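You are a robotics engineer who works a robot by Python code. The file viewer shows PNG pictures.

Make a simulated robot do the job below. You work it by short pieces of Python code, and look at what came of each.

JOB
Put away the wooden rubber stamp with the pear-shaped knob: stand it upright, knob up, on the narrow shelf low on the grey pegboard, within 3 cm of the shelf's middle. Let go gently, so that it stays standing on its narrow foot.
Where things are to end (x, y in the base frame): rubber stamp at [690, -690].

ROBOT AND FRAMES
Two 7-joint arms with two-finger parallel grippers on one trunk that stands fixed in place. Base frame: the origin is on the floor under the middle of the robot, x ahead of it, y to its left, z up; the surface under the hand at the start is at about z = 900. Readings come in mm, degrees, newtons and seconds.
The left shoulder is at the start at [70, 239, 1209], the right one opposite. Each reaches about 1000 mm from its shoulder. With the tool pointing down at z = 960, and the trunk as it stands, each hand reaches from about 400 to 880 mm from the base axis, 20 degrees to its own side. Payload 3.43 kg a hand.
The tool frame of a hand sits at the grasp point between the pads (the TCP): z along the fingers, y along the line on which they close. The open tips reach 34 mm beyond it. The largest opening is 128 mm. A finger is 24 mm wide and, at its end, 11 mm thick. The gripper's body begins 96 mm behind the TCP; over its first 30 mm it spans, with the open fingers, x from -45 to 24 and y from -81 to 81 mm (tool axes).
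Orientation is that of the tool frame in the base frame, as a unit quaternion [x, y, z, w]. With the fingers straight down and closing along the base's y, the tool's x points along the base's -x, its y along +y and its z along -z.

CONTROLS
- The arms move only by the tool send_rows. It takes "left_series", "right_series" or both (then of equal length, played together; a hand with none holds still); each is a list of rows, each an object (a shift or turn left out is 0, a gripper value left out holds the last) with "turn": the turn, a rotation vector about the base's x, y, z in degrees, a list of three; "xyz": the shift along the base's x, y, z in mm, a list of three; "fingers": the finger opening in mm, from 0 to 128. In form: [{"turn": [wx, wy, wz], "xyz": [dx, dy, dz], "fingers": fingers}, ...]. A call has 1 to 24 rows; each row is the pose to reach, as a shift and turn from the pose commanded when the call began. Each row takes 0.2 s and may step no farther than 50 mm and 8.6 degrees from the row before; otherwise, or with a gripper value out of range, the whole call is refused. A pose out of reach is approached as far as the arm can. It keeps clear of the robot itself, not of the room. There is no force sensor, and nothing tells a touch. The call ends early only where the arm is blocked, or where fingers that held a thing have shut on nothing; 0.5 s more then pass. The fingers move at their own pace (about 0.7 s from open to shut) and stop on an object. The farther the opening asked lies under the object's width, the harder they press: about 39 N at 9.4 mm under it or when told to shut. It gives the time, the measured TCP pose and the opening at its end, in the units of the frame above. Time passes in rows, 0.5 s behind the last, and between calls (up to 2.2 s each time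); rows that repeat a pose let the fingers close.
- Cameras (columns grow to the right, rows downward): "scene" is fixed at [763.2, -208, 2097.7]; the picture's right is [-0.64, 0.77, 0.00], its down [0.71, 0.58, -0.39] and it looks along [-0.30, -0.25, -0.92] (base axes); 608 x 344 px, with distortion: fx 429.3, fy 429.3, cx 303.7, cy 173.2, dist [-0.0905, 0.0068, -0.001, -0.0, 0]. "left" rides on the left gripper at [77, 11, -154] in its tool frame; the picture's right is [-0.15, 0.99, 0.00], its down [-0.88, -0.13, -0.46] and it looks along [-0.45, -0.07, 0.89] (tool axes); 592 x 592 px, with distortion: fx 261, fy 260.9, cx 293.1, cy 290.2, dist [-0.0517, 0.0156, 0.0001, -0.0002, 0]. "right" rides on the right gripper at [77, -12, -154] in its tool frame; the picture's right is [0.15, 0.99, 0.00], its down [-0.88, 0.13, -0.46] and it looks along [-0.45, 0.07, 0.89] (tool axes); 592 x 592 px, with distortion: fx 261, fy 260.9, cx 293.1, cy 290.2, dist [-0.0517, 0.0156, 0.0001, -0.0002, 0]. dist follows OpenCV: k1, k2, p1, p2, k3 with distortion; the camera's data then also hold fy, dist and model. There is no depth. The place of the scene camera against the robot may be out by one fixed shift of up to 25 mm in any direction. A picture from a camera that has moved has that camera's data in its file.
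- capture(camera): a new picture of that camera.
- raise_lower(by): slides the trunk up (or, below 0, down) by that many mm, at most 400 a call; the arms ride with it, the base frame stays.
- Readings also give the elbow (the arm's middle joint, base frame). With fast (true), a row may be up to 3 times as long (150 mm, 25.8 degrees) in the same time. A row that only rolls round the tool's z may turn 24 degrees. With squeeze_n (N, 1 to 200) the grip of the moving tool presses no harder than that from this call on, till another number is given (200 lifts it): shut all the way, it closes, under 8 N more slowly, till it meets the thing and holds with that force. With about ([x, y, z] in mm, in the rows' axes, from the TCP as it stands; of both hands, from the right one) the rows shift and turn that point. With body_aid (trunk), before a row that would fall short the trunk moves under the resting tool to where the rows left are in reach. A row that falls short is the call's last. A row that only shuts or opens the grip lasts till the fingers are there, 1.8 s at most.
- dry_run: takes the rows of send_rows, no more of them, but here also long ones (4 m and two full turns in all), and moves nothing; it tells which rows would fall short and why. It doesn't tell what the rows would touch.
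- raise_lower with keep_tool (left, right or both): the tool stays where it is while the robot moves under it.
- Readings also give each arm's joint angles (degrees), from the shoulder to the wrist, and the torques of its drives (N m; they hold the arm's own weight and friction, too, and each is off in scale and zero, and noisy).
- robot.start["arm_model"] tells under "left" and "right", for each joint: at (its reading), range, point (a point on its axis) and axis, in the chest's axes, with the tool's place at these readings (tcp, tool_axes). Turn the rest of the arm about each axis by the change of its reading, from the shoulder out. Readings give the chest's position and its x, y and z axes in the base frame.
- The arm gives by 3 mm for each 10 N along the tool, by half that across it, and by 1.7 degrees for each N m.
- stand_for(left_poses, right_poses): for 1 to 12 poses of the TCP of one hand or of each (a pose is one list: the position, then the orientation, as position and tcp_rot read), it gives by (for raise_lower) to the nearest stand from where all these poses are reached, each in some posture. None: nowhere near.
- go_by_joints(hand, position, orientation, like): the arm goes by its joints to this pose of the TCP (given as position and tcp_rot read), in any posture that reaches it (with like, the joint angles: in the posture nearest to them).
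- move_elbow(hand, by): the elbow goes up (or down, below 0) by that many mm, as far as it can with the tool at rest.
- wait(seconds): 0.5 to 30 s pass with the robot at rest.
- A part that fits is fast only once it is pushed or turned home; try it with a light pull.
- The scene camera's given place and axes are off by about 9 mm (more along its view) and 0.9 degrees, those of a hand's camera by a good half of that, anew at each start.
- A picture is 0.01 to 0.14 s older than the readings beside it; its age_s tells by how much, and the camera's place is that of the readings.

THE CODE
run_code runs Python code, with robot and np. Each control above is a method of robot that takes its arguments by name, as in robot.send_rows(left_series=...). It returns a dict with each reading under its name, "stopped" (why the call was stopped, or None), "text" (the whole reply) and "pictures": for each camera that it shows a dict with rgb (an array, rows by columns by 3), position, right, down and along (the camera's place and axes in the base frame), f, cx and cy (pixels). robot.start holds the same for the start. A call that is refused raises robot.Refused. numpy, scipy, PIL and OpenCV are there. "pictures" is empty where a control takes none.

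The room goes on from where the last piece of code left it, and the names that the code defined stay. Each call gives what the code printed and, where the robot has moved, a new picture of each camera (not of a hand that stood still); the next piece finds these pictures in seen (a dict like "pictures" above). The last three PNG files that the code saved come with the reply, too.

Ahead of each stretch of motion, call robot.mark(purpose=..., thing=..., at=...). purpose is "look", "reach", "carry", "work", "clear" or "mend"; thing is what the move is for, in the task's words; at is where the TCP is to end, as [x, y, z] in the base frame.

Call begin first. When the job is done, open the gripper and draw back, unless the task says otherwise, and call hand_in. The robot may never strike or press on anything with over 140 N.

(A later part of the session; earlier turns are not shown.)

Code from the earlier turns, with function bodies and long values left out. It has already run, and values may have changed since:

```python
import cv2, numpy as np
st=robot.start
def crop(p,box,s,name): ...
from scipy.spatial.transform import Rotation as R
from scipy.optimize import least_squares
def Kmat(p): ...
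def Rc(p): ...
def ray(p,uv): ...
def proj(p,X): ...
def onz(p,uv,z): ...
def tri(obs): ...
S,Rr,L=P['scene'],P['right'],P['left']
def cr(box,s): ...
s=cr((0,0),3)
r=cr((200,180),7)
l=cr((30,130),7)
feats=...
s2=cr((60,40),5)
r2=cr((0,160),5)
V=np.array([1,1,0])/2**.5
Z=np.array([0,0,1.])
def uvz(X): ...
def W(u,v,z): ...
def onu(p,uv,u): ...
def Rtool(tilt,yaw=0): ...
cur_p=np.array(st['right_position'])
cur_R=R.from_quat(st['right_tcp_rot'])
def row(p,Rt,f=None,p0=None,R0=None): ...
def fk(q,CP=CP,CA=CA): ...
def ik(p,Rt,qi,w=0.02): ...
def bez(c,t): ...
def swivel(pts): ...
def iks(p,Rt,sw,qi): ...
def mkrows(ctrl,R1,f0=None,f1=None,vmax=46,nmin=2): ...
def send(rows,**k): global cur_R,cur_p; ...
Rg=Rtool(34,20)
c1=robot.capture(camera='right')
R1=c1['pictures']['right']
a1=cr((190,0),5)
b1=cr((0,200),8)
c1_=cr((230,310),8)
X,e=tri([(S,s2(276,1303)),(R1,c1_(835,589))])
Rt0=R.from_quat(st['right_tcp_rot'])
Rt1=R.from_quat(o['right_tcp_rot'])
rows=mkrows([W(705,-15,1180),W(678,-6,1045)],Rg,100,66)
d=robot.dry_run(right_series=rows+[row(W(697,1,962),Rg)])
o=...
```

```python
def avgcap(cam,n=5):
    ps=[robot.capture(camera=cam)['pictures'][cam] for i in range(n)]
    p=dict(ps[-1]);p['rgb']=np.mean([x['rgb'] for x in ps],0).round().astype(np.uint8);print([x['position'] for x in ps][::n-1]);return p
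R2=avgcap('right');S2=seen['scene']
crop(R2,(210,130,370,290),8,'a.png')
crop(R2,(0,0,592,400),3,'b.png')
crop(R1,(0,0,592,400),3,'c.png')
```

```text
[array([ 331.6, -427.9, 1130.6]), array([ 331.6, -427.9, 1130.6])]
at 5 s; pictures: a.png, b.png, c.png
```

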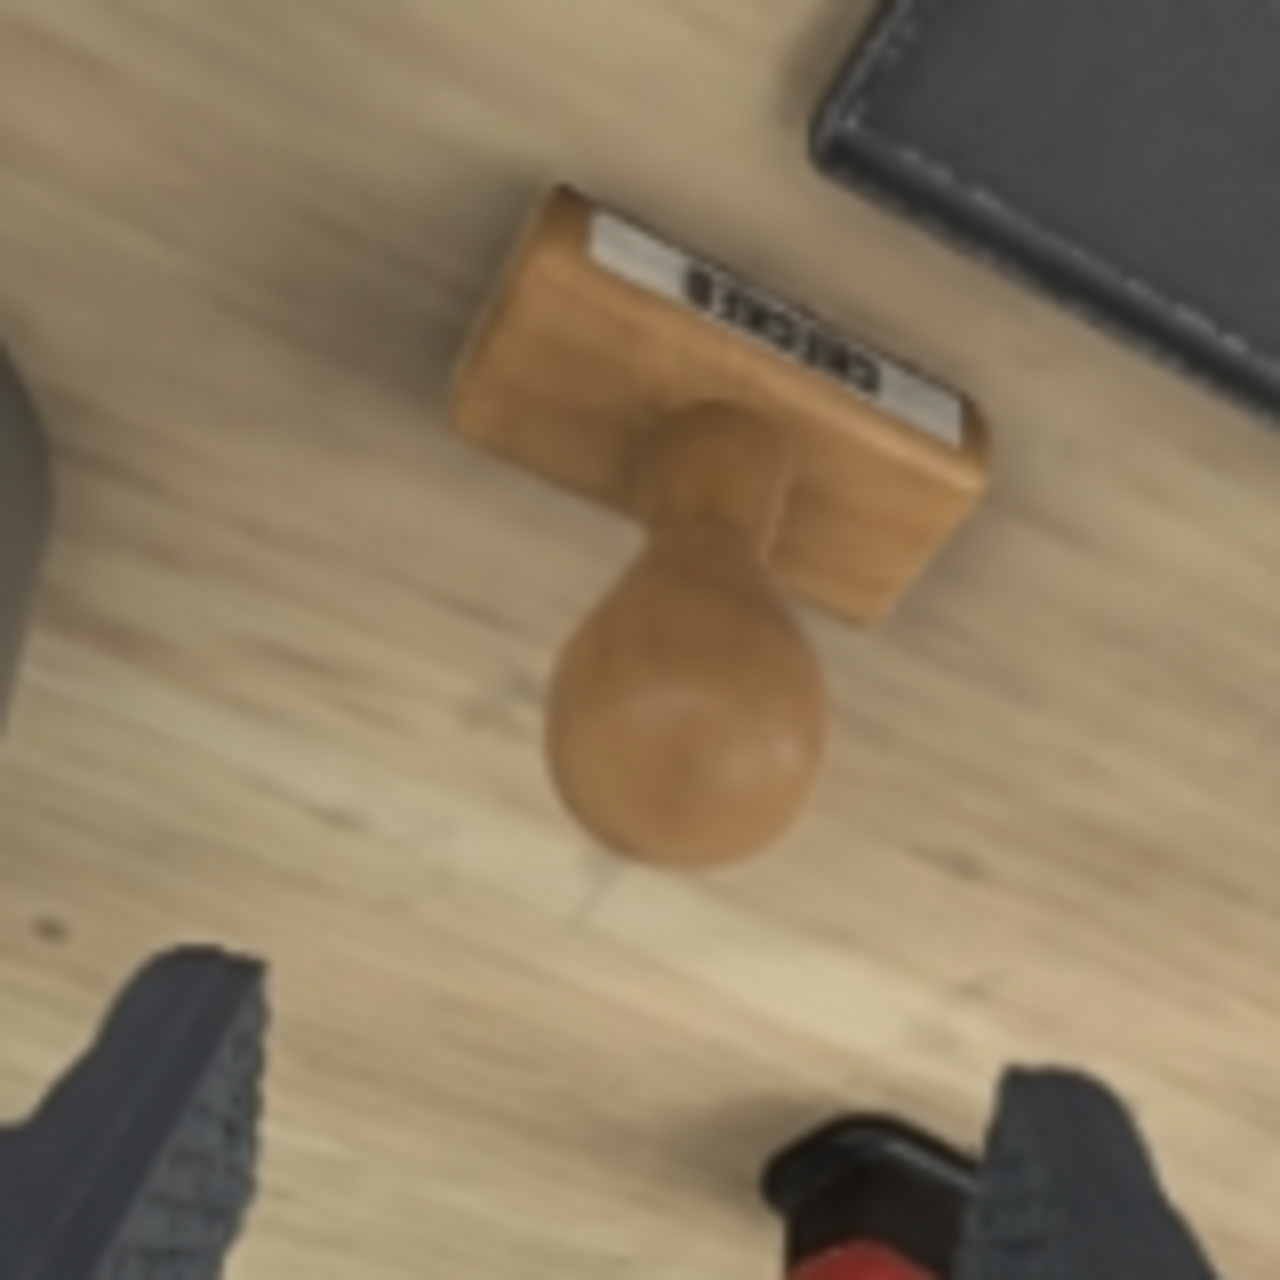

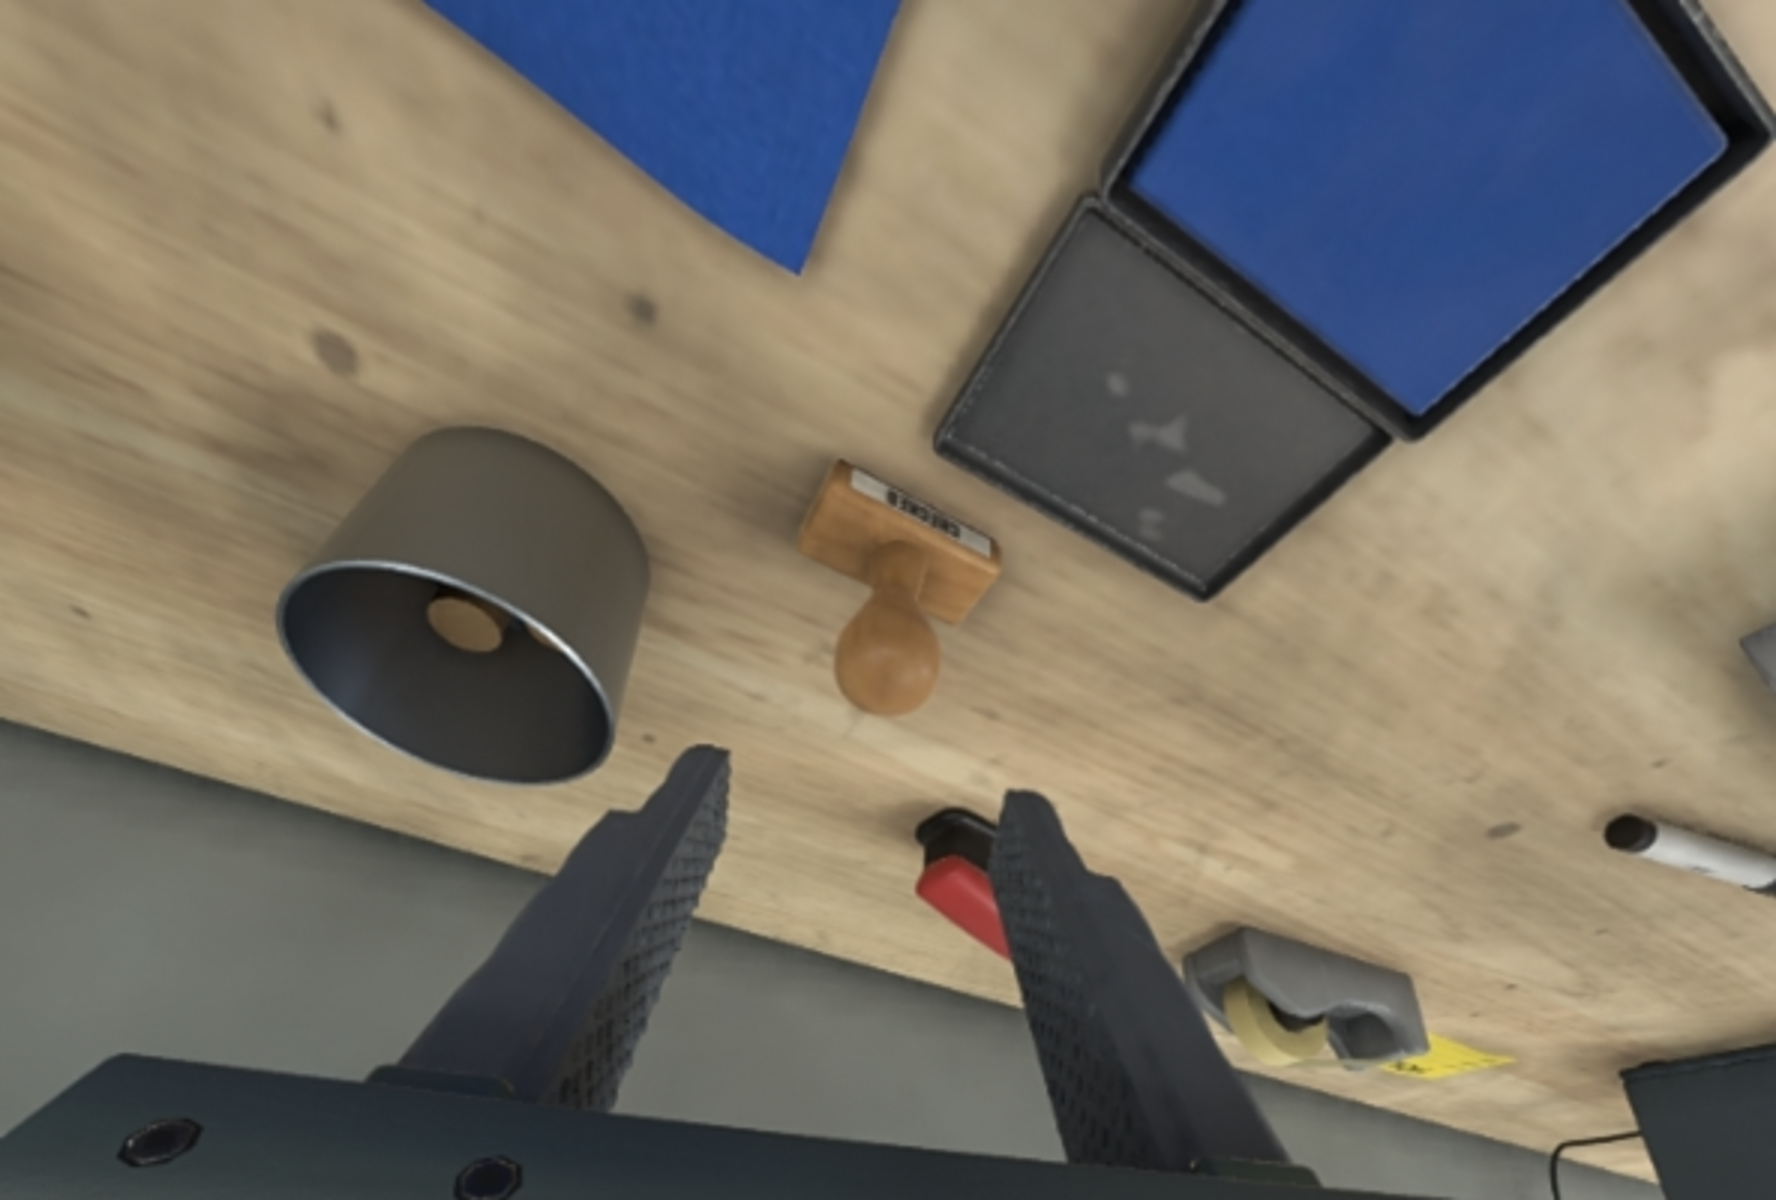

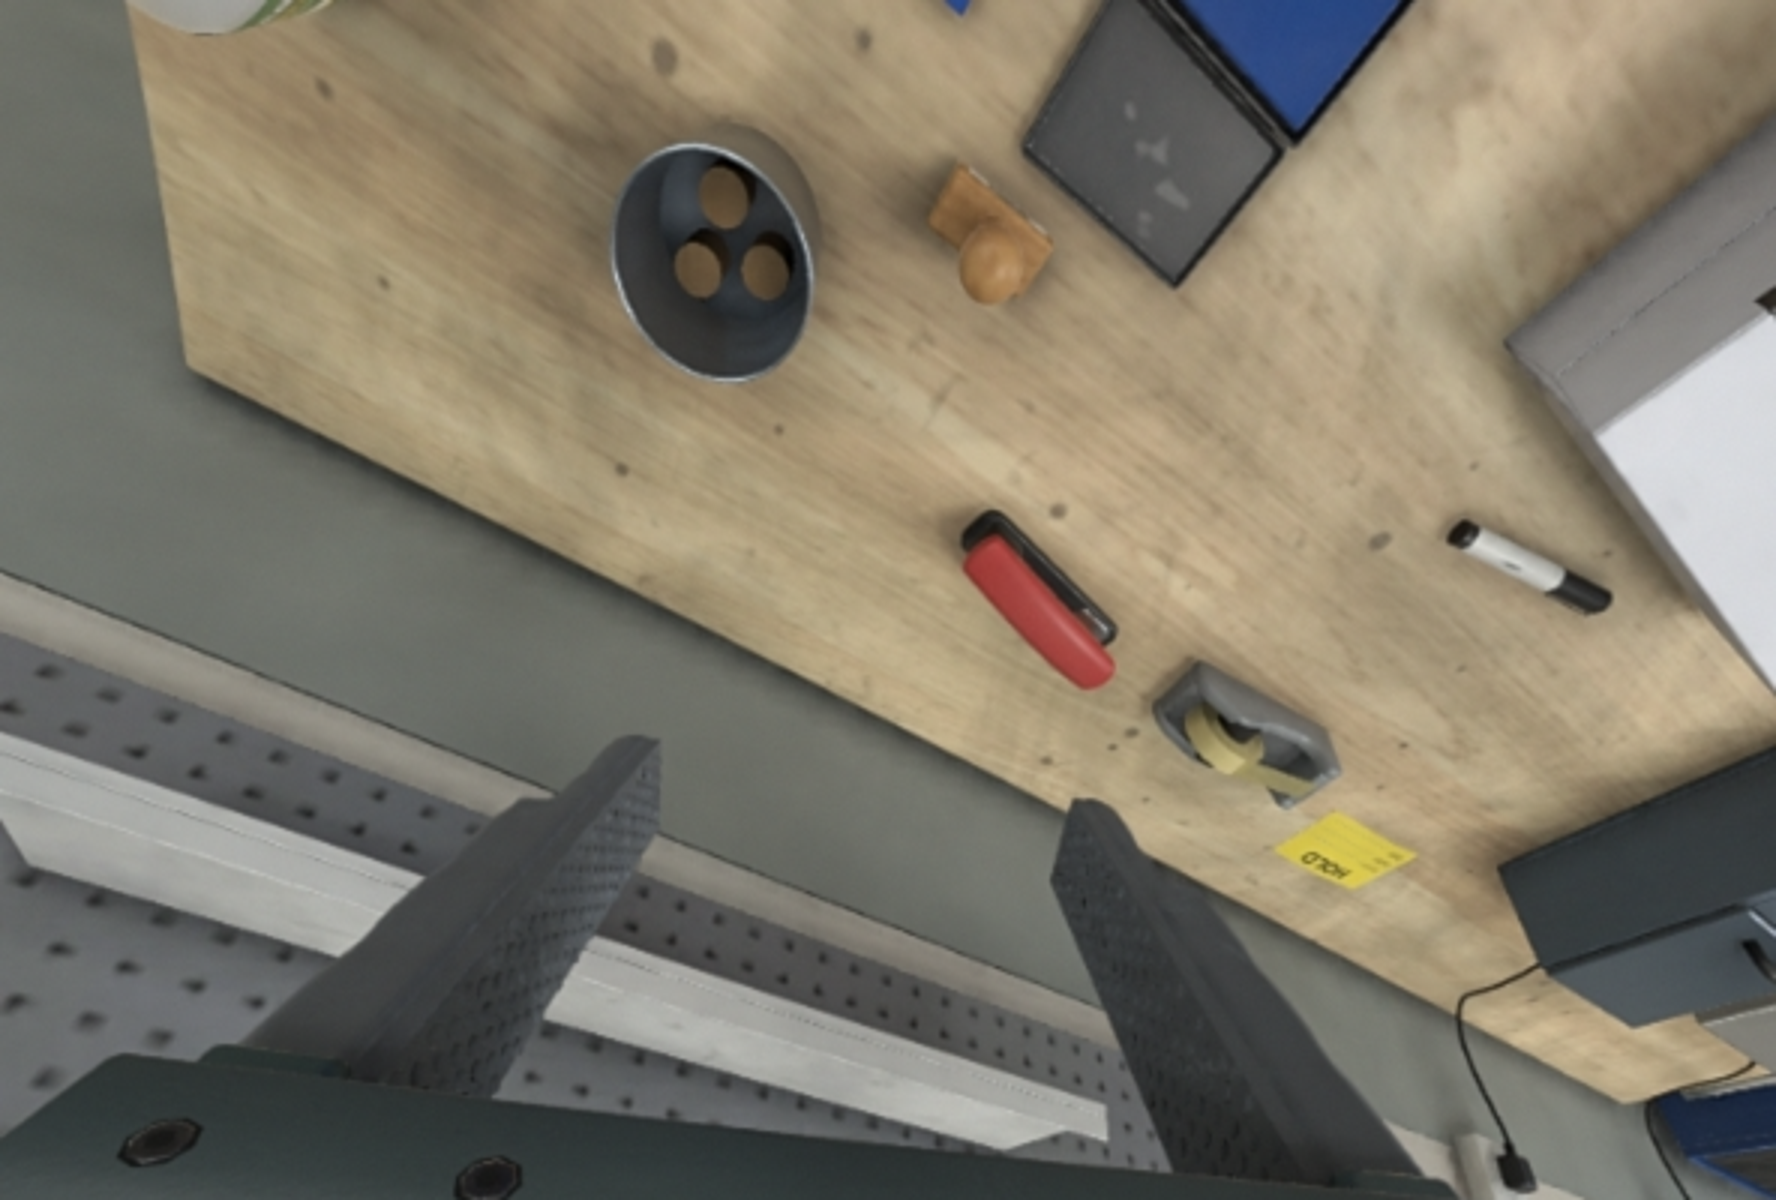

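```python
a2=cr((210,130),8)
views={'S':S,'L':L,'R0':Rr,'R1':R1,'R2':R2}
OB={}
for k,(a,b,c) in feats.items():
    if k in('cloth','knot1','knot2','knob'):OB[k]={'S':a,'R0':b,'L':c}
OB['cloth'].update(R1=a1(654,27),R2=s(800,275))
OB['knot1'].update(R1=a1(157,95),R2=s(335,352))
OB['knot2'].update(R1=a1(489,67),R2=s(643,309))
OB['knob'].update(R1=a1(702,446),R2=a2(686,729))
OB['tk1']={'S':s2(738,448),'R0':r2(811,198),'R1':s(384,283)}
OB['tk2']={'S':s2(860,393),'R0':r2(861,62),'R1':s(324,88)}
OB['tk3']={'S':s2(831,798),'R0':r2(1152,462),'R1':a1(348,716),'R2':a2(49,928)}
OB['tk4']={'S':s2(686,683),'R1':a1(86,783),'R2':s(80,611),'L':l(194,822)}
OB['tk5']={'S':s(748,781),'R0':r(570,739),'R1':a1(813,852)}
OB['tk6']={'S':s(886,987),'R1':s(1380,541),'R2':s(1502,830)}
OB['tk7']={'S':s(543,974),'R1':s(1047,761)}
OB['ink']={'R0':r(739,333),'R1':a1(934,185),'R2':s(1117,383),'L':l(805,413)}
OB['hold']={'R1':s(1418,856),'R2':s(1517,1060)}
OB['shR']={'S':s2(351,141),'R0':r2(196,560),'R1':b1(80,709)}
OB['shL']={'S':s2(276,1303),'R1':c1_(835,589)}
OB['lipR']={'S':s2(542,100),'R0':r2(310,414)}
OB['lipL']={'S':s2(511,1280),'R1':c1_(1113,566)}
OB['shspot']={'S':s2(407,684),'R0':r2(865,1004)}
TIP=[(127.8,-1,r2(999,421)),(98.7,-1,s(660,740)),(98.7,1,s(1072,799)),(65.8,-1,a2(266,961)),(65.8,1,a2(1004,1068))]
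camT={'position':np.array([77,-12,-154.]),'right':np.array([0.1457,0.9893,0]),'down':np.array([-0.8805,0.1296,-0.456]),'along':np.array([-0.4511,0.0665,0.890])}
camT={**{k:v for k,v in Rr.items() if k!='rgb'},**camT}
def adj(p,e):
    M=Rc(p);q=dict(p);q['position']=p['position']+M.T@e[:3];M2=R.from_rotvec(e[3:],degrees=True).as_matrix()@M
    q['right'],q['down'],q['along']=M2;return q
def BA(extra=None,verbose=True):
    names=list(OB);rv=[v for v in views if v[0]=='R']
    X0=np.array([tri([(views[v],uv) for v,uv in OB[k].items()])[0] for k in names])
    nc=18+6*len(rv)
    def cams(x):
        C={'S':adj(S,x[6:12]),'L':adj(L,x[12:18])}
        for i,v in enumerate(rv):C[v]=adj(views[v],x[:6]+x[18+6*i:24+6*i])
        return C
    def f(x):
        C=cams(x);zt,zs,tx,tz=x[nc:nc+4];X=x[nc+4:].reshape(-1,3);res=[]
        for v in C:
            idx=[i for i,k in enumerate(names) if v in OB[k]]
            if idx:res.append(((proj(C[v],X[idx])-np.array([OB[names[i]][v] for i in idx]))/0.35).ravel())
        for k,Xk in zip(names,X):
            if k[:2] in('tk','ho') or k[:4]=='knot':res.append([(Xk[2]-zt)/0.3])
            if k[:2]=='sh':res.append([(Xk[2]-zs)/0.3])
        ct=adj(camT,x[:6])
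        for w,sg,uv in TIP:res.append((proj(ct,[tx,sg*w/2,tz])[0]-uv)/0.7)
        res+=[x[:3]/3,x[3:6]/0.35,x[6:9]/12,x[9:12]/0.6,x[12:15]/3,x[15:18]/0.4,[(tx-10)/2.5,(tz-34)/1]]
        for i in range(len(rv)):res+=[x[18+6*i:21+6*i]/0.6,x[21+6*i:24+6*i]/0.1]
        return np.concatenate(res)
    x0=np.r_[np.zeros(nc),900,1263,10,34,X0.ravel()]
    o=least_squares(f,x0,loss='soft_l1',f_scale=2);x=o.x
    cov=np.linalg.inv(o.jac.T@o.jac);sd=np.sqrt(np.diag(cov))
    X=dict(zip(names,x[nc+4:].reshape(-1,3)));C=cams(x)
    print('rms',np.sqrt(np.mean(o.fun**2)).round(2));print(x[:nc].reshape(-1,6).round(2));print('zt zs tx tz',x[nc:nc+4].round(1),sd[nc:nc+4].round(1),'dz',(x[nc+1]-x[nc]).round(1),np.sqrt(cov[nc,nc]+cov[nc+1,nc+1]-2*cov[nc,nc+1]).round(2))
    if verbose:
        for k in names:print(k,uvz(X[k]).round(1),{v:list((proj(C[v],X[k])[0]-uv).round(1).tolist()) for v,uv in OB[k].items()})
    return x,C,X
x,C,X=BA()
ct=adj(camT,x[:6]);print([(proj(ct,[x[38],sg*w/2,x[39]])[0]-uv).round(1) for w,sg,uv in TIP])
kn=X['knob'];dist=(kn-C['R2']['position'])@C['R2']['along'];print('knob',kn,'diam',(826-546)/8/261*dist)
for z in (915,918,921):print(z,[uvz(onz(C['R2'],a2(*q),z)).round(1) for q in [(530,243),(448,432),(868,630),(992,480)]])
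```

```text
rms 29.18
[[ 4.5  -1.1   9.7  -0.54 -0.21  0.21]
 [17.88 -0.72 15.36  0.63  0.12 -0.24]
 [ 0.15  2.33  2.28  0.59 -0.06 -0.07]
 [-0.15  0.31 -0.02  0.04  0.05  0.03]
 [ 0.01 -0.41 -0.58 -0.1   0.   -0.08]
 [ 0.03  0.08  0.28  0.01 -0.04  0.07]]
zt zs tx tz [ 897.  1255.8   12.9   32.5] [2.2 1.8 1.9 1.3] dz 358.8 1.47
cloth [642.4 -54.1 902.6] {'S': [-0.3, -0.2], 'R0': [-0.1, 0.5], 'L': [-0.4, -0.2], 'R1': [0.1, 0.3], 'R2': [0.1, -0.2]}
knot1 [ 729.5 -167.9  897.1] {'S': [0.1, 0.5], 'R0': [-0.0, -0.0], 'L': [-0.0, 0.4], 'R1': [-0.2, 0.2], 'R2': [0.0, -0.3]}
knot2 [673.5 -88.6 897. ] {'S': [0.2, -0.1], 'R0': [0.0, 0.1], 'L': [0.1, 0.2], 'R1': [0.1, 0.1], 'R2': [-0.2, -0.0]}
knob [697.3   4.8 959.6] {'S': [-0.4, 0.3], 'R0': [-0.3, -0.0], 'L': [0.1, 0.1], 'R1': [0.1, -0.6], 'R2': [-0.0, 0.2]}
tk1 [ 911.2 -282.2  897. ] {'S': [0.0, 0.2], 'R0': [-0.1, -0.1], 'R1': [0.0, 0.0]}
tk2 [ 833.1 -314.3  897. ] {'S': [-0.0, 0.0], 'R0': [0.1, -0.1], 'R1': [-0.0, 0.0]}
tk3 [859.3 -44.2 897.1] {'S': [-0.0, -0.1], 'R0': [0.1, -0.1], 'R1': [-0.0, 0.3], 'R2': [0.1, -0.2]}
tk4 [ 944.4 -127.2  896.9] {'S': [0.0, -0.5], 'R1': [-0.9, -0.6], 'R2': [126.1, 52.6], 'L': [-0.1, -0.5]}
tk5 [800.6 141.4 897. ] {'S': [0.0, 0.0], 'R0': [0.0, -0.3], 'R1': [0.0, 0.2]}
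tk6 [689.8 335.2 897. ] {'S': [0.2, -0.1], 'R1': [0.1, 0.0], 'R2': [-0.1, 0.2]}
tk7 [992.3 297.8 897.1] {'S': [0.1, 0.1], 'R1': [-0.2, -0.1]}
ink [624.8  32.1 899.9] {'R0': [0.3, 0.1], 'R1': [0.1, -0.2], 'R2': [-0.2, 0.1], 'L': [0.2, 0.1]}
hold [869.2 694.4 897.1] {'R1': [0.2, 0.1], 'R2': [-0.1, -0.2]}
shR [1023.  -267.5 1255.8] {'S': [-0.0, -0.3], 'R0': [0.1, 0.3], 'R1': [-0.0, -0.1]}
shL [1022.1  270.3 1255.8] {'S': [-0.1, -0.1], 'R1': [0.1, -0.1]}
lipR [ 926.5 -268.6 1269.1] {'S': [0.1, 0.1], 'R0': [-0.1, 0.0]}
lipL [ 926.   271.  1269.5] {'S': [0.0, 0.0], 'R1': [-0.1, 0.0]}
shspot [ 979.9   18.3 1255.8] {'S': [0.1, 0.1], 'R0': [-0.1, 0.0]}
[array([ 0.1, -0.2]), array([0.5, 0.2]), array([-0.5,  0.1]), array([0.7, 0.1]), array([-0.5, -0.2])]
knob [ 496.50975149 -489.68558965  959.59977482] diam 30.51092474892334
915 [array([682.6, -26.6, 915. ]), array([710.5, -25. , 915. ]), array([710.3,  34.3, 915. ]), array([682.4,  34.3, 915. ])]
918 [array([680.6, -27.1, 918. ]), array([708.1, -25.5, 918. ]), array([707.9,  32.9, 918. ]), array([680.4,  33. , 918. ])]
921 [array([678.6, -27.6, 921. ]), array([705.7, -26. , 921. ]), array([705.5,  31.5, 921. ]), array([678.4,  31.6, 921. ])]
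at 5 s; pictures: none, as the robot has not moved
```

```python
del OB['tk4']['R2']
x,C,X=BA(verbose=False)
kn=X['knob'];print(uvz(kn),uvz(X['shR']),uvz(X['shL']))
Rm=R.from_quat(o['right_tcp_rot']);print('knob in tool',Rm.inv().apply(kn-np.array(o['right_position'])))
def toolpose(p):
    Rt=R.from_matrix(Rc(p).T@Rc(camT));return p['position']-Rt.apply(camT['position']),Rt
for p in (Rr,R1,R2):print(uvz(toolpose(p)[0]).round(1))
print((toolpose(R2)[1]*cur_R.inv()).as_rotvec(degrees=True), uvz(st['right_position']))
print(uvz(tri([(R1,OB['knob']['R1']),(R2,OB['knob']['R2'])])[0]))
```

```text
rms 0.58
[[ 4.53 -0.81  9.69 -0.62 -0.19  0.15]
 [16.92 -0.98 15.3   0.64  0.06 -0.23]
 [-0.06  2.67  1.54  0.46 -0.17  0.07]
 [-0.12  0.41  0.    0.07  0.03  0.04]
 [-0.01 -0.45 -0.5  -0.08 -0.   -0.05]
 [ 0.    0.04  0.18 -0.03 -0.02  0.03]]
zt zs tx tz [ 896.8 1255.5   12.9   32.4] [2.2 1.8 1.8 1.3] dz 358.7 1.45
[697.24052187   4.75956486 959.30848387] [1022.99115072 -267.74874791 1255.54702087] [1022.26852445  270.18824225 1255.54161463]
knob in tool [28.34275029  4.15146961 85.74936164]
[ 596.1  -78.1 1534.4]
[ 713.6  -15.5 1322.8]
[ 674.1   -5.8 1046.1]
[-0.31914679  0.05888239  0.03256591] [ 596.72741264  -77.85245661 1535.4       ]
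[701.59134829   1.83847763 958.5       ]
at 5 s; pictures: none, as the robot has not moved
```

```python
g=W(696.5,3.2,963)
rows=mkrows([g],Rg,66,52,vmax=32)
d=robot.dry_run(right_series=rows);print(len(rows),d['text'])
if 'every row' in d['text']:
    robot.mark(purpose='reach',thing='wooden rubber stamp',at=[float(v) for v in g.round()])
    o=send(rows)
    R3=avgcap('right');print(uvz(toolpose(R3)[0]))
    crop(R3,(200,190,390,380),7,'a.png')
```

```text
4 every row is in reach
time_s: 6.6
left_position: [521.6, -21.3, 1491.2]
left_tcp_rot: [0.001, 1.0, 0.0, -0.002]
left_grip_width: 127.8
left_joint angles: [147.4, -2.7, -112.8, 44.8, -32.2, 115.0, -131.1]
left_joint torques: [19.51, 6.5, 2.29, -5.07, -0.04, -0.28, -0.01]
left_elbow: [309.1, 189.6, 1563.8]
right_position: [494.9, -490.2, 964.0]
right_tcp_rot: [0.206, 0.934, -0.065, 0.283]
right_grip_width: 52.0
right_joint angles: [120.8, -6.5, 131.5, 135.4, 135.2, 53.9, 57.1]
right_joint torques: [20.71, -1.83, -4.95, -1.6, 0.32, 0.51, -0.15]
right_elbow: [451.3, -218.3, 1411.6]
right joints allow a turn about the tool's z of: [140.0, -290.0]
trunk travel left (down, up): [-689.0, 251.0]
chest position: [3.6, -1.3, 1209.2]
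chest axes: [[1.0, 0.0, -0.0038], [0.0, 1.0, 0.001], [0.0038, -0.001, 1.0]]
stopped None cmd [696.5   3.2 963. ] meas [696.6   3.3 964. ] rot err [-0.16  0.32  0.04]
[array([ 354.2, -437.1, 1048.6]), array([ 354.2, -437.1, 1048.6])]
[696.07096132   3.76664174 963.42629174]
at 7 s; pictures: scene, right, a.png
```

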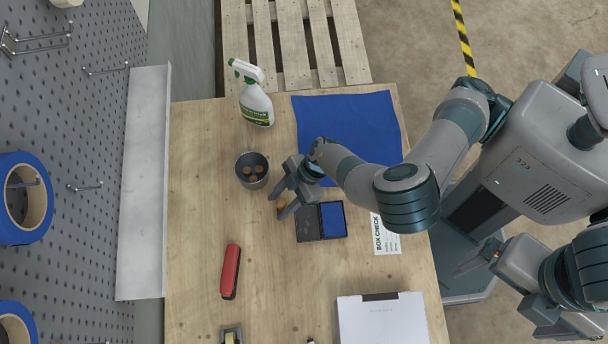

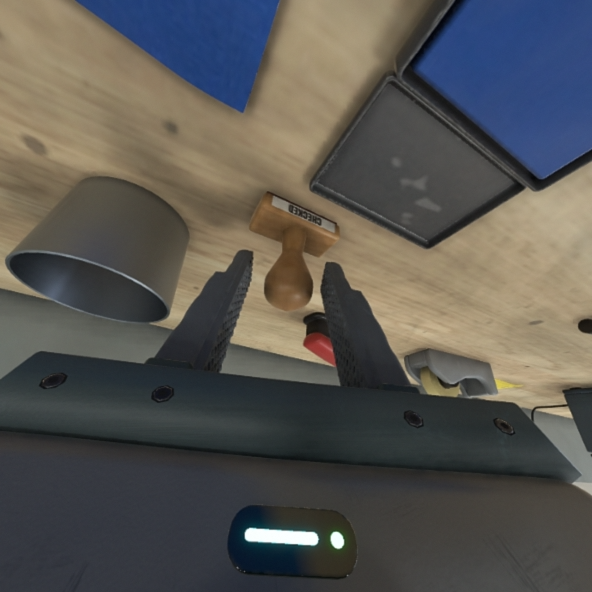

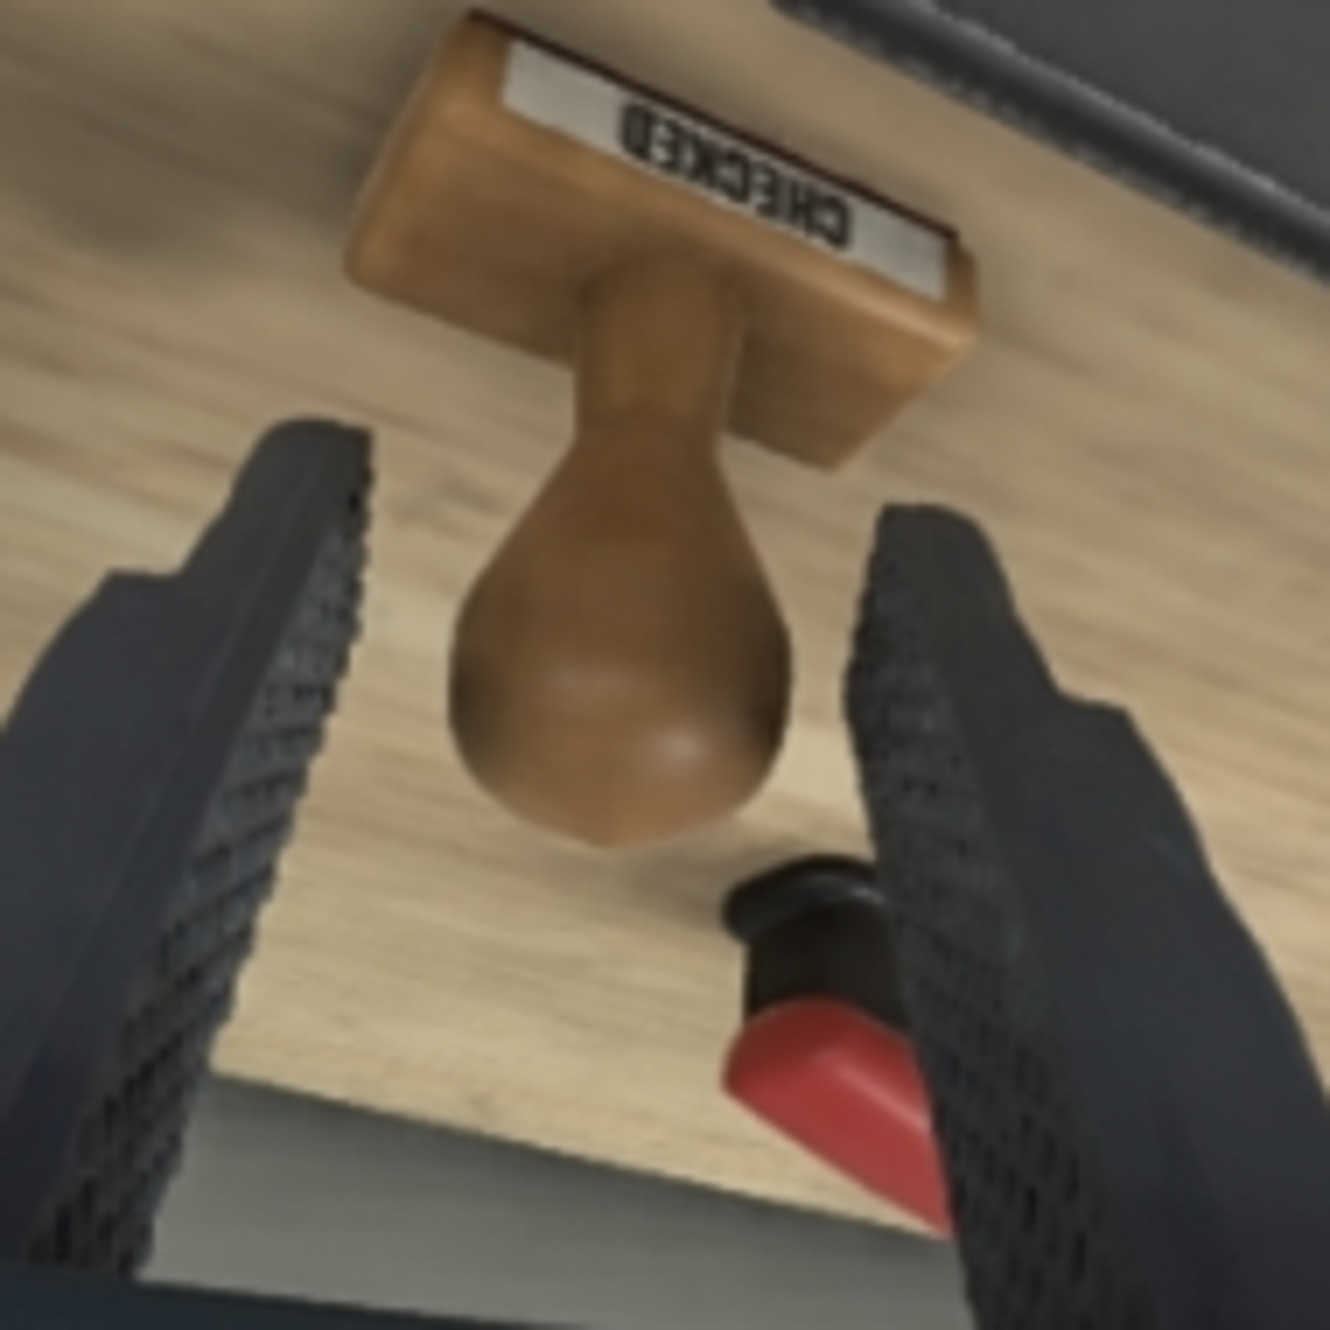

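```python
a3=cr((200,190),7)
views['R3']=R3
def blob(p,uv,rad=5,dark=True):
    g=cv2.cvtColor(p['rgb'],cv2.COLOR_RGB2GRAY).astype(float);uv=np.array(uv,float)
    for i in range(4):
        x0,y0=int(round(uv[0])),int(round(uv[1]));yy,xx=np.mgrid[y0-rad:y0+rad+1,x0-rad:x0+rad+1];w=g[yy,xx]
        bg=np.median(np.r_[w[0],w[-1],w[:,0],w[:,-1]]);w=(bg-w) if dark else (w-bg);w=np.clip(w-0.4*w.max(),0,None)
        uv=np.array([(w*xx).sum(),(w*yy).sum()])/w.sum()
    return tuple(uv)
C3=adj(R3,x[:6])
for k,rad,dk in (('knot1',14,True),('knot2',10,True),('tk6',8,True),('ink',7,False)):
    q=proj(C3,X[k])[0];b=blob(R3,q,rad,dk);print(k,q.round(1),np.round(b,1));OB[k]['R3']=b
OB['labA']={'R2':a2(588,260),'R3':a3(501,106)}
OB['labB']={'R2':a2(961,449),'R3':a3(944,301)}
OB['knob']['R3']=a3(620,678)
TIP+=[(52,-1,a3(373,430)),(52,1,a3(881,504))]
x,C,X=BA(verbose=False)
p3,Rt3=toolpose(R3);print('knob in tool',Rt3.inv().apply(X['knob']-p3),uvz(X['knob']),uvz(X['labA']),uvz(X['labB']))
zt=x[18+6*4];print([uvz(onz(C['R3'],a3(*q),zt)).round(1) for q in [(473,8),(958,232)]])
```

```text
knot1 [ 34.  145.2] [ 34.6 145.2]
knot2 [170.1 128. ] [171.  127.4]
tk6 [534.5 322.4] [534.9 322.3]
ink [394.7 162.2] [395.8 161.7]
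rms 0.56
[[ 4.44 -0.85  9.74 -0.61 -0.22  0.15]
 [16.6  -0.64 15.1   0.64  0.04 -0.23]
 [ 0.65  2.96  1.71  0.42 -0.17  0.09]
 [-0.14  0.42  0.01  0.07  0.03  0.05]
 [ 0.01 -0.43 -0.5  -0.09 -0.01 -0.06]
 [ 0.17 -0.19  0.18 -0.03 -0.02  0.03]
 [-0.21  0.21 -0.02  0.    0.01 -0.01]]
zt zs tx tz [ 896.8 1255.3   12.9   32.3] [1.8 1.7 1.8 1.3] dz 358.6 1.23
knob in tool [1.47794899 0.76618819 5.57951665] [697.57703907   5.11017695 957.96469614] [684.01562071 -19.29986525 909.6898377 ] [683.3163719   30.71267907 909.908509  ]
[array([685.6, -23.5, 896.8]), array([685.3,  33.9, 896.8])]
at 7 s; pictures: none, as the robot has not moved
```

```python
o=send([{'fingers':0}],squeeze_n=22)
R4=avgcap('right');print(uvz(toolpose(R4)[0]))
crop(R4,(200,170,390,360),7,'a.png')
```

```text
time_s: 8.5
left_position: [522.3, -21.5, 1490.9]
left_tcp_rot: [0.001, 1.0, 0.0, -0.002]
left_grip_width: 127.8
left_joint angles: [147.4, -2.8, -112.8, 44.8, -32.2, 115.0, -131.2]
left_joint torques: [20.21, 7.26, 2.66, -4.22, 0.02, -0.42, 0.09]
left_elbow: [309.1, 189.6, 1563.8]
right_position: [493.9, -490.4, 964.8]
right_tcp_rot: [0.207, 0.934, -0.062, 0.283]
right_grip_width: 29.9
right_joint angles: [120.9, -6.3, 131.5, 135.4, 135.0, 54.1, 57.2]
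right_joint torques: [20.9, -1.69, -4.69, -1.12, 0.14, 0.25, -0.06]
right_elbow: [449.4, -218.7, 1409.7]
right joints allow a turn about the tool's z of: [140.0, -290.0]
trunk travel left (down, up): [-689.0, 251.0]
chest position: [3.5, -1.1, 1209.2]
chest axes: [[1.0, 0.0, -0.0037], [0.0, 1.0, 0.0008], [0.0037, -0.0008, 1.0]]
stopped None cmd [696.5   3.2 963. ] meas [696.    2.5 964.8] rot err [0.2  0.24 0.03]
[array([ 353.8, -436.7, 1049. ]), array([ 353.8, -436.7, 1049. ])]
[695.43758089   4.11099608 963.97084281]
at 8 s; pictures: scene, right, a.png
```

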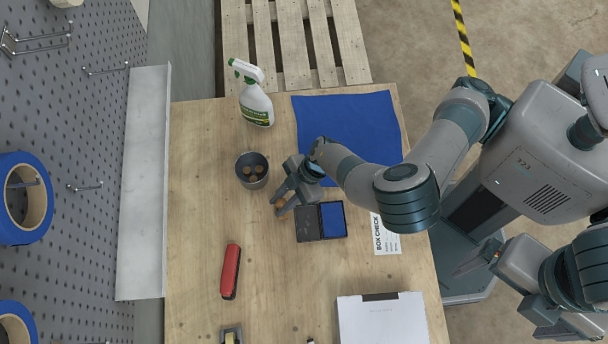

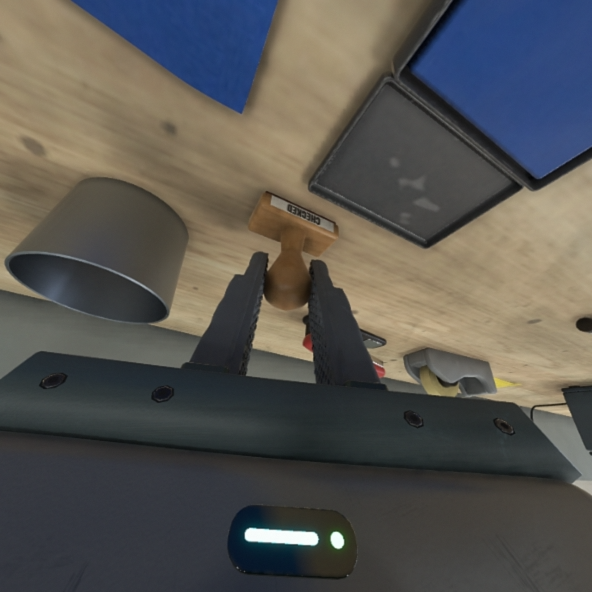

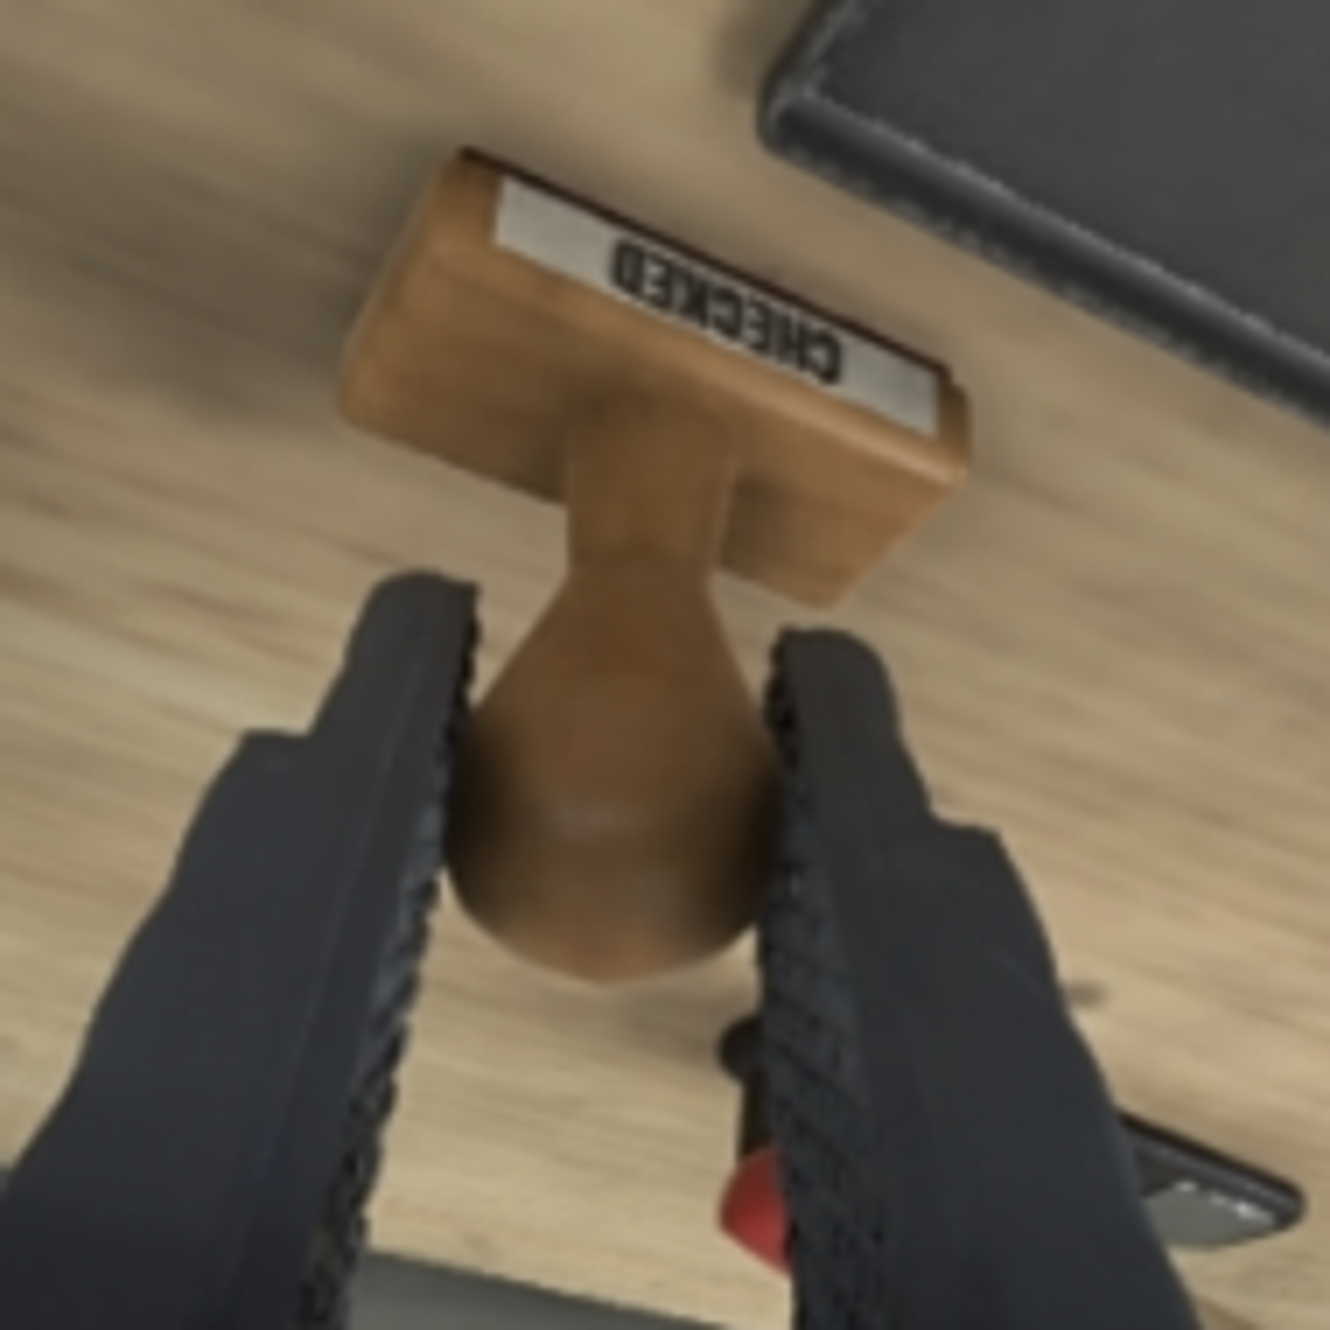

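```python
Sc=C['S']
def onv(p,uv,v):
    o_,d=ray(p,uv); return o_+d*(v-o_@V)/(d@V)
hooks=[]
for root,tip in [(s2(82,748),s2(209,734)),(s2(151,171),s2(332,143)),(s(41,160),s(205,133))]:
    a=onu(Sc,root,1018);b=onz(Sc,tip,a[2]+5);hooks.append((a,b));print(uvz(a).round(),uvz(b).round())
print('tape',uvz(onu(Sc,s(160,610),972)).round(),uvz(onu(Sc,s(75,455),972)).round())
p4,Rt4=toolpose(R4)
ctrl=[W(700,3,1130),W(760,2,1400),W(880,1,1385),W(968,0,1362)]
rows=mkrows(ctrl,Rg)
def boxd(Pl,lo,hi): return np.linalg.norm(np.maximum(0,np.maximum(np.array(lo)-Pl,Pl-np.array(hi))),axis=1).min()
HP=np.vstack([np.linspace(a,b+Z*12,10) for a,b in hooks])
for rw in rows+[row(W(975,0,1322),Rg)]:
    p=cur_p+rw['xyz'];Pl=Rg.inv().apply(HP-p)
    print(uvz(p).round(),'foot z',round(p[2]-67),'hook clr',round(boxd(Pl,(-45,-81,-126),(24,81,-96))),round(boxd(Pl,(-60,-95,-280),(60,95,-126))))
print(robot.dry_run(right_series=rows+[row(W(975,0,1320),Rg),row(W(880,-30,1400),Rg)])['text'])
```

```text
[1018.  114. 1444.] [ 973.  116. 1449.]
[1018. -114. 1443.] [ 948. -114. 1448.]
[1018.   -2. 1648.] [ 940.   -2. 1653.]
tape [ 972.  189. 1581.] [ 972.  150. 1653.]
[697.   3. 983.] foot z 916 hook clr 432 382
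[ 700.    3. 1023.] foot z 956 hook clr 398 358
[ 705.    3. 1067.] foot z 1000 hook clr 362 330
[ 713.    3. 1110.] foot z 1043 hook clr 326 301
[ 723.    3. 1154.] foot z 1087 hook clr 291 270
[ 735.    3. 1196.] foot z 1129 hook clr 256 237
[ 751.    2. 1237.] foot z 1170 hook clr 222 204
[ 770.    2. 1277.] foot z 1210 hook clr 186 172
[ 795.    2. 1313.] foot z 1246 hook clr 151 141
[ 826.    1. 1344.] foot z 1277 hook clr 115 112
[ 865.    1. 1365.] foot z 1298 hook clr 78 84
[ 909.    1. 1371.] foot z 1304 hook clr 45 57
[ 948.    0. 1367.] foot z 1300 hook clr 26 29
[ 968.    0. 1362.] foot z 1295 hook clr 19 13
[ 975.    0. 1322.] foot z 1255 hook clr 26 3
every row is in reach
at 8 s; pictures: scene
```

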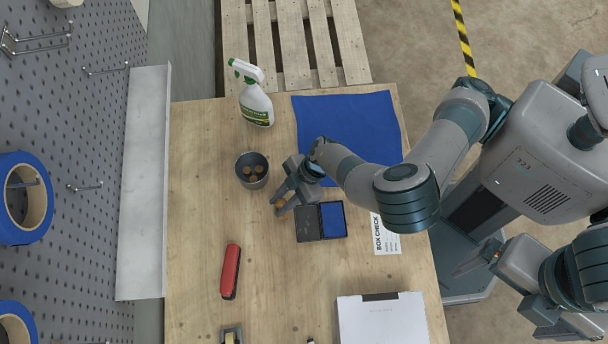

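```python
for yaw in (0,5,8,12):
  for v in (0,5,10):
    Rs=Rtool(34,yaw);cl=[]
    for z in (1362,1342,1322):
        Pl=Rs.inv().apply(HP-W(973,v,z));cl.append((round(boxd(Pl,(-45,-81,-126),(24,81,-96))),round(boxd(Pl,(-60,-95,-280),(60,95,-126)))))
    rows=mkrows([W(700,3,1130),W(760,4,1400),W(880,v,1385),W(965,v,1360)],Rs)
    print(yaw,v,cl,robot.dry_run(right_series=rows+[row(W(975,v,1320),Rs),row(W(880,-10,1410),Rs)])['text'][:120])
```

```text
0 0 [(33, 36), (33, 24), (35, 19)] every row is in reach
0 5 [(34, 39), (36, 28), (40, 24)] every row is in reach
0 10 [(30, 42), (32, 30), (41, 23)] every row is in reach
5 0 [(31, 30), (31, 18), (32, 17)] every row is in reach
5 5 [(35, 33), (35, 23), (37, 21)] every row is in reach
5 10 [(36, 36), (38, 28), (42, 26)] every row is in reach
8 0 [(29, 26), (29, 15), (30, 15)] every row is in reach
8 5 [(33, 29), (33, 20), (35, 19)] every row is in reach
8 10 [(38, 32), (38, 25), (40, 24)] every row is in reach
12 0 [(25, 21), (25, 11), (29, 11)] every row is in reach
12 5 [(30, 23), (30, 16), (34, 16)] every row is in reach
12 10 [(35, 27), (35, 21), (38, 21)] every row is in reach
at 8 s; pictures: scene
```

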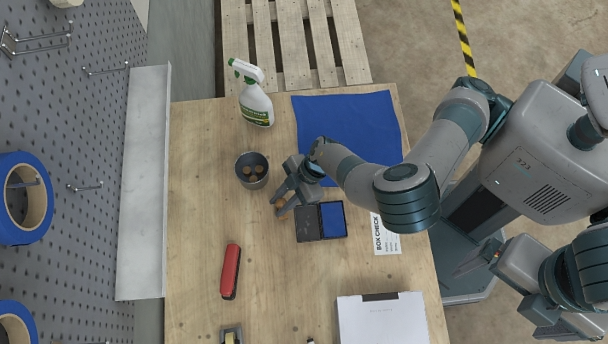

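```python
Rs=Rtool(34,8)
rows=mkrows([W(700,3,1130),W(755,4,1400),W(875,6,1390),W(960,6,1360)],Rs)
d=robot.dry_run(right_series=rows+[row(W(974,6,1320),Rs)]);print(len(rows),d['text'])
if 'every row' in d['text']:
    robot.mark(purpose='carry',thing='wooden rubber stamp',at=[float(v) for v in W(973,5,1322).round()])
    o=send(rows)
    R5=avgcap('right');print(uvz(toolpose(R5)[0]))
    crop(R5,(200,170,390,360),7,'a.png');crop(R5,(0,0,592,400),3,'b.png')
```

```text
14 every row is in reach
time_s: 11.8
left_position: [521.1, -21.3, 1491.9]
left_tcp_rot: [0.001, 1.0, -0.001, -0.001]
left_grip_width: 127.8
left_joint angles: [147.5, -2.5, -112.8, 45.2, -32.2, 114.8, -131.0]
left_joint torques: [19.3, 6.26, 2.22, -4.53, -0.02, -0.29, -0.02]
left_elbow: [311.0, 191.5, 1560.0]
right_position: [680.6, -673.7, 1361.6]
right_tcp_rot: [0.303, 0.908, -0.09, 0.276]
right_grip_width: 29.9
right_joint angles: [133.6, 6.5, 107.7, 56.8, 55.8, 66.1, 155.7]
right_joint torques: [23.41, -7.82, -4.83, -6.36, 0.14, -0.64, -0.14]
right_elbow: [380.8, -319.3, 1493.6]
right joints allow a turn about the tool's z of: [20.0, -350.0]
trunk travel left (down, up): [-689.0, 251.0]
chest position: [3.6, -1.7, 1209.6]
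chest axes: [[1.0, 0.0, -0.0038], [0.0, 1.0, 0.0013], [0.0038, -0.0013, 1.0]]
stopped None cmd [ 960.    6. 1360.] meas [ 957.6    4.9 1361.6] rot err [0.33 0.07 0.16]
[array([ 554.5, -590.6, 1445.2]), array([ 554.5, -590.6, 1445.2])]
[ 956.3444109     7.38051056 1360.32432176]
at 12 s; pictures: scene, right, a.png, b.png
```

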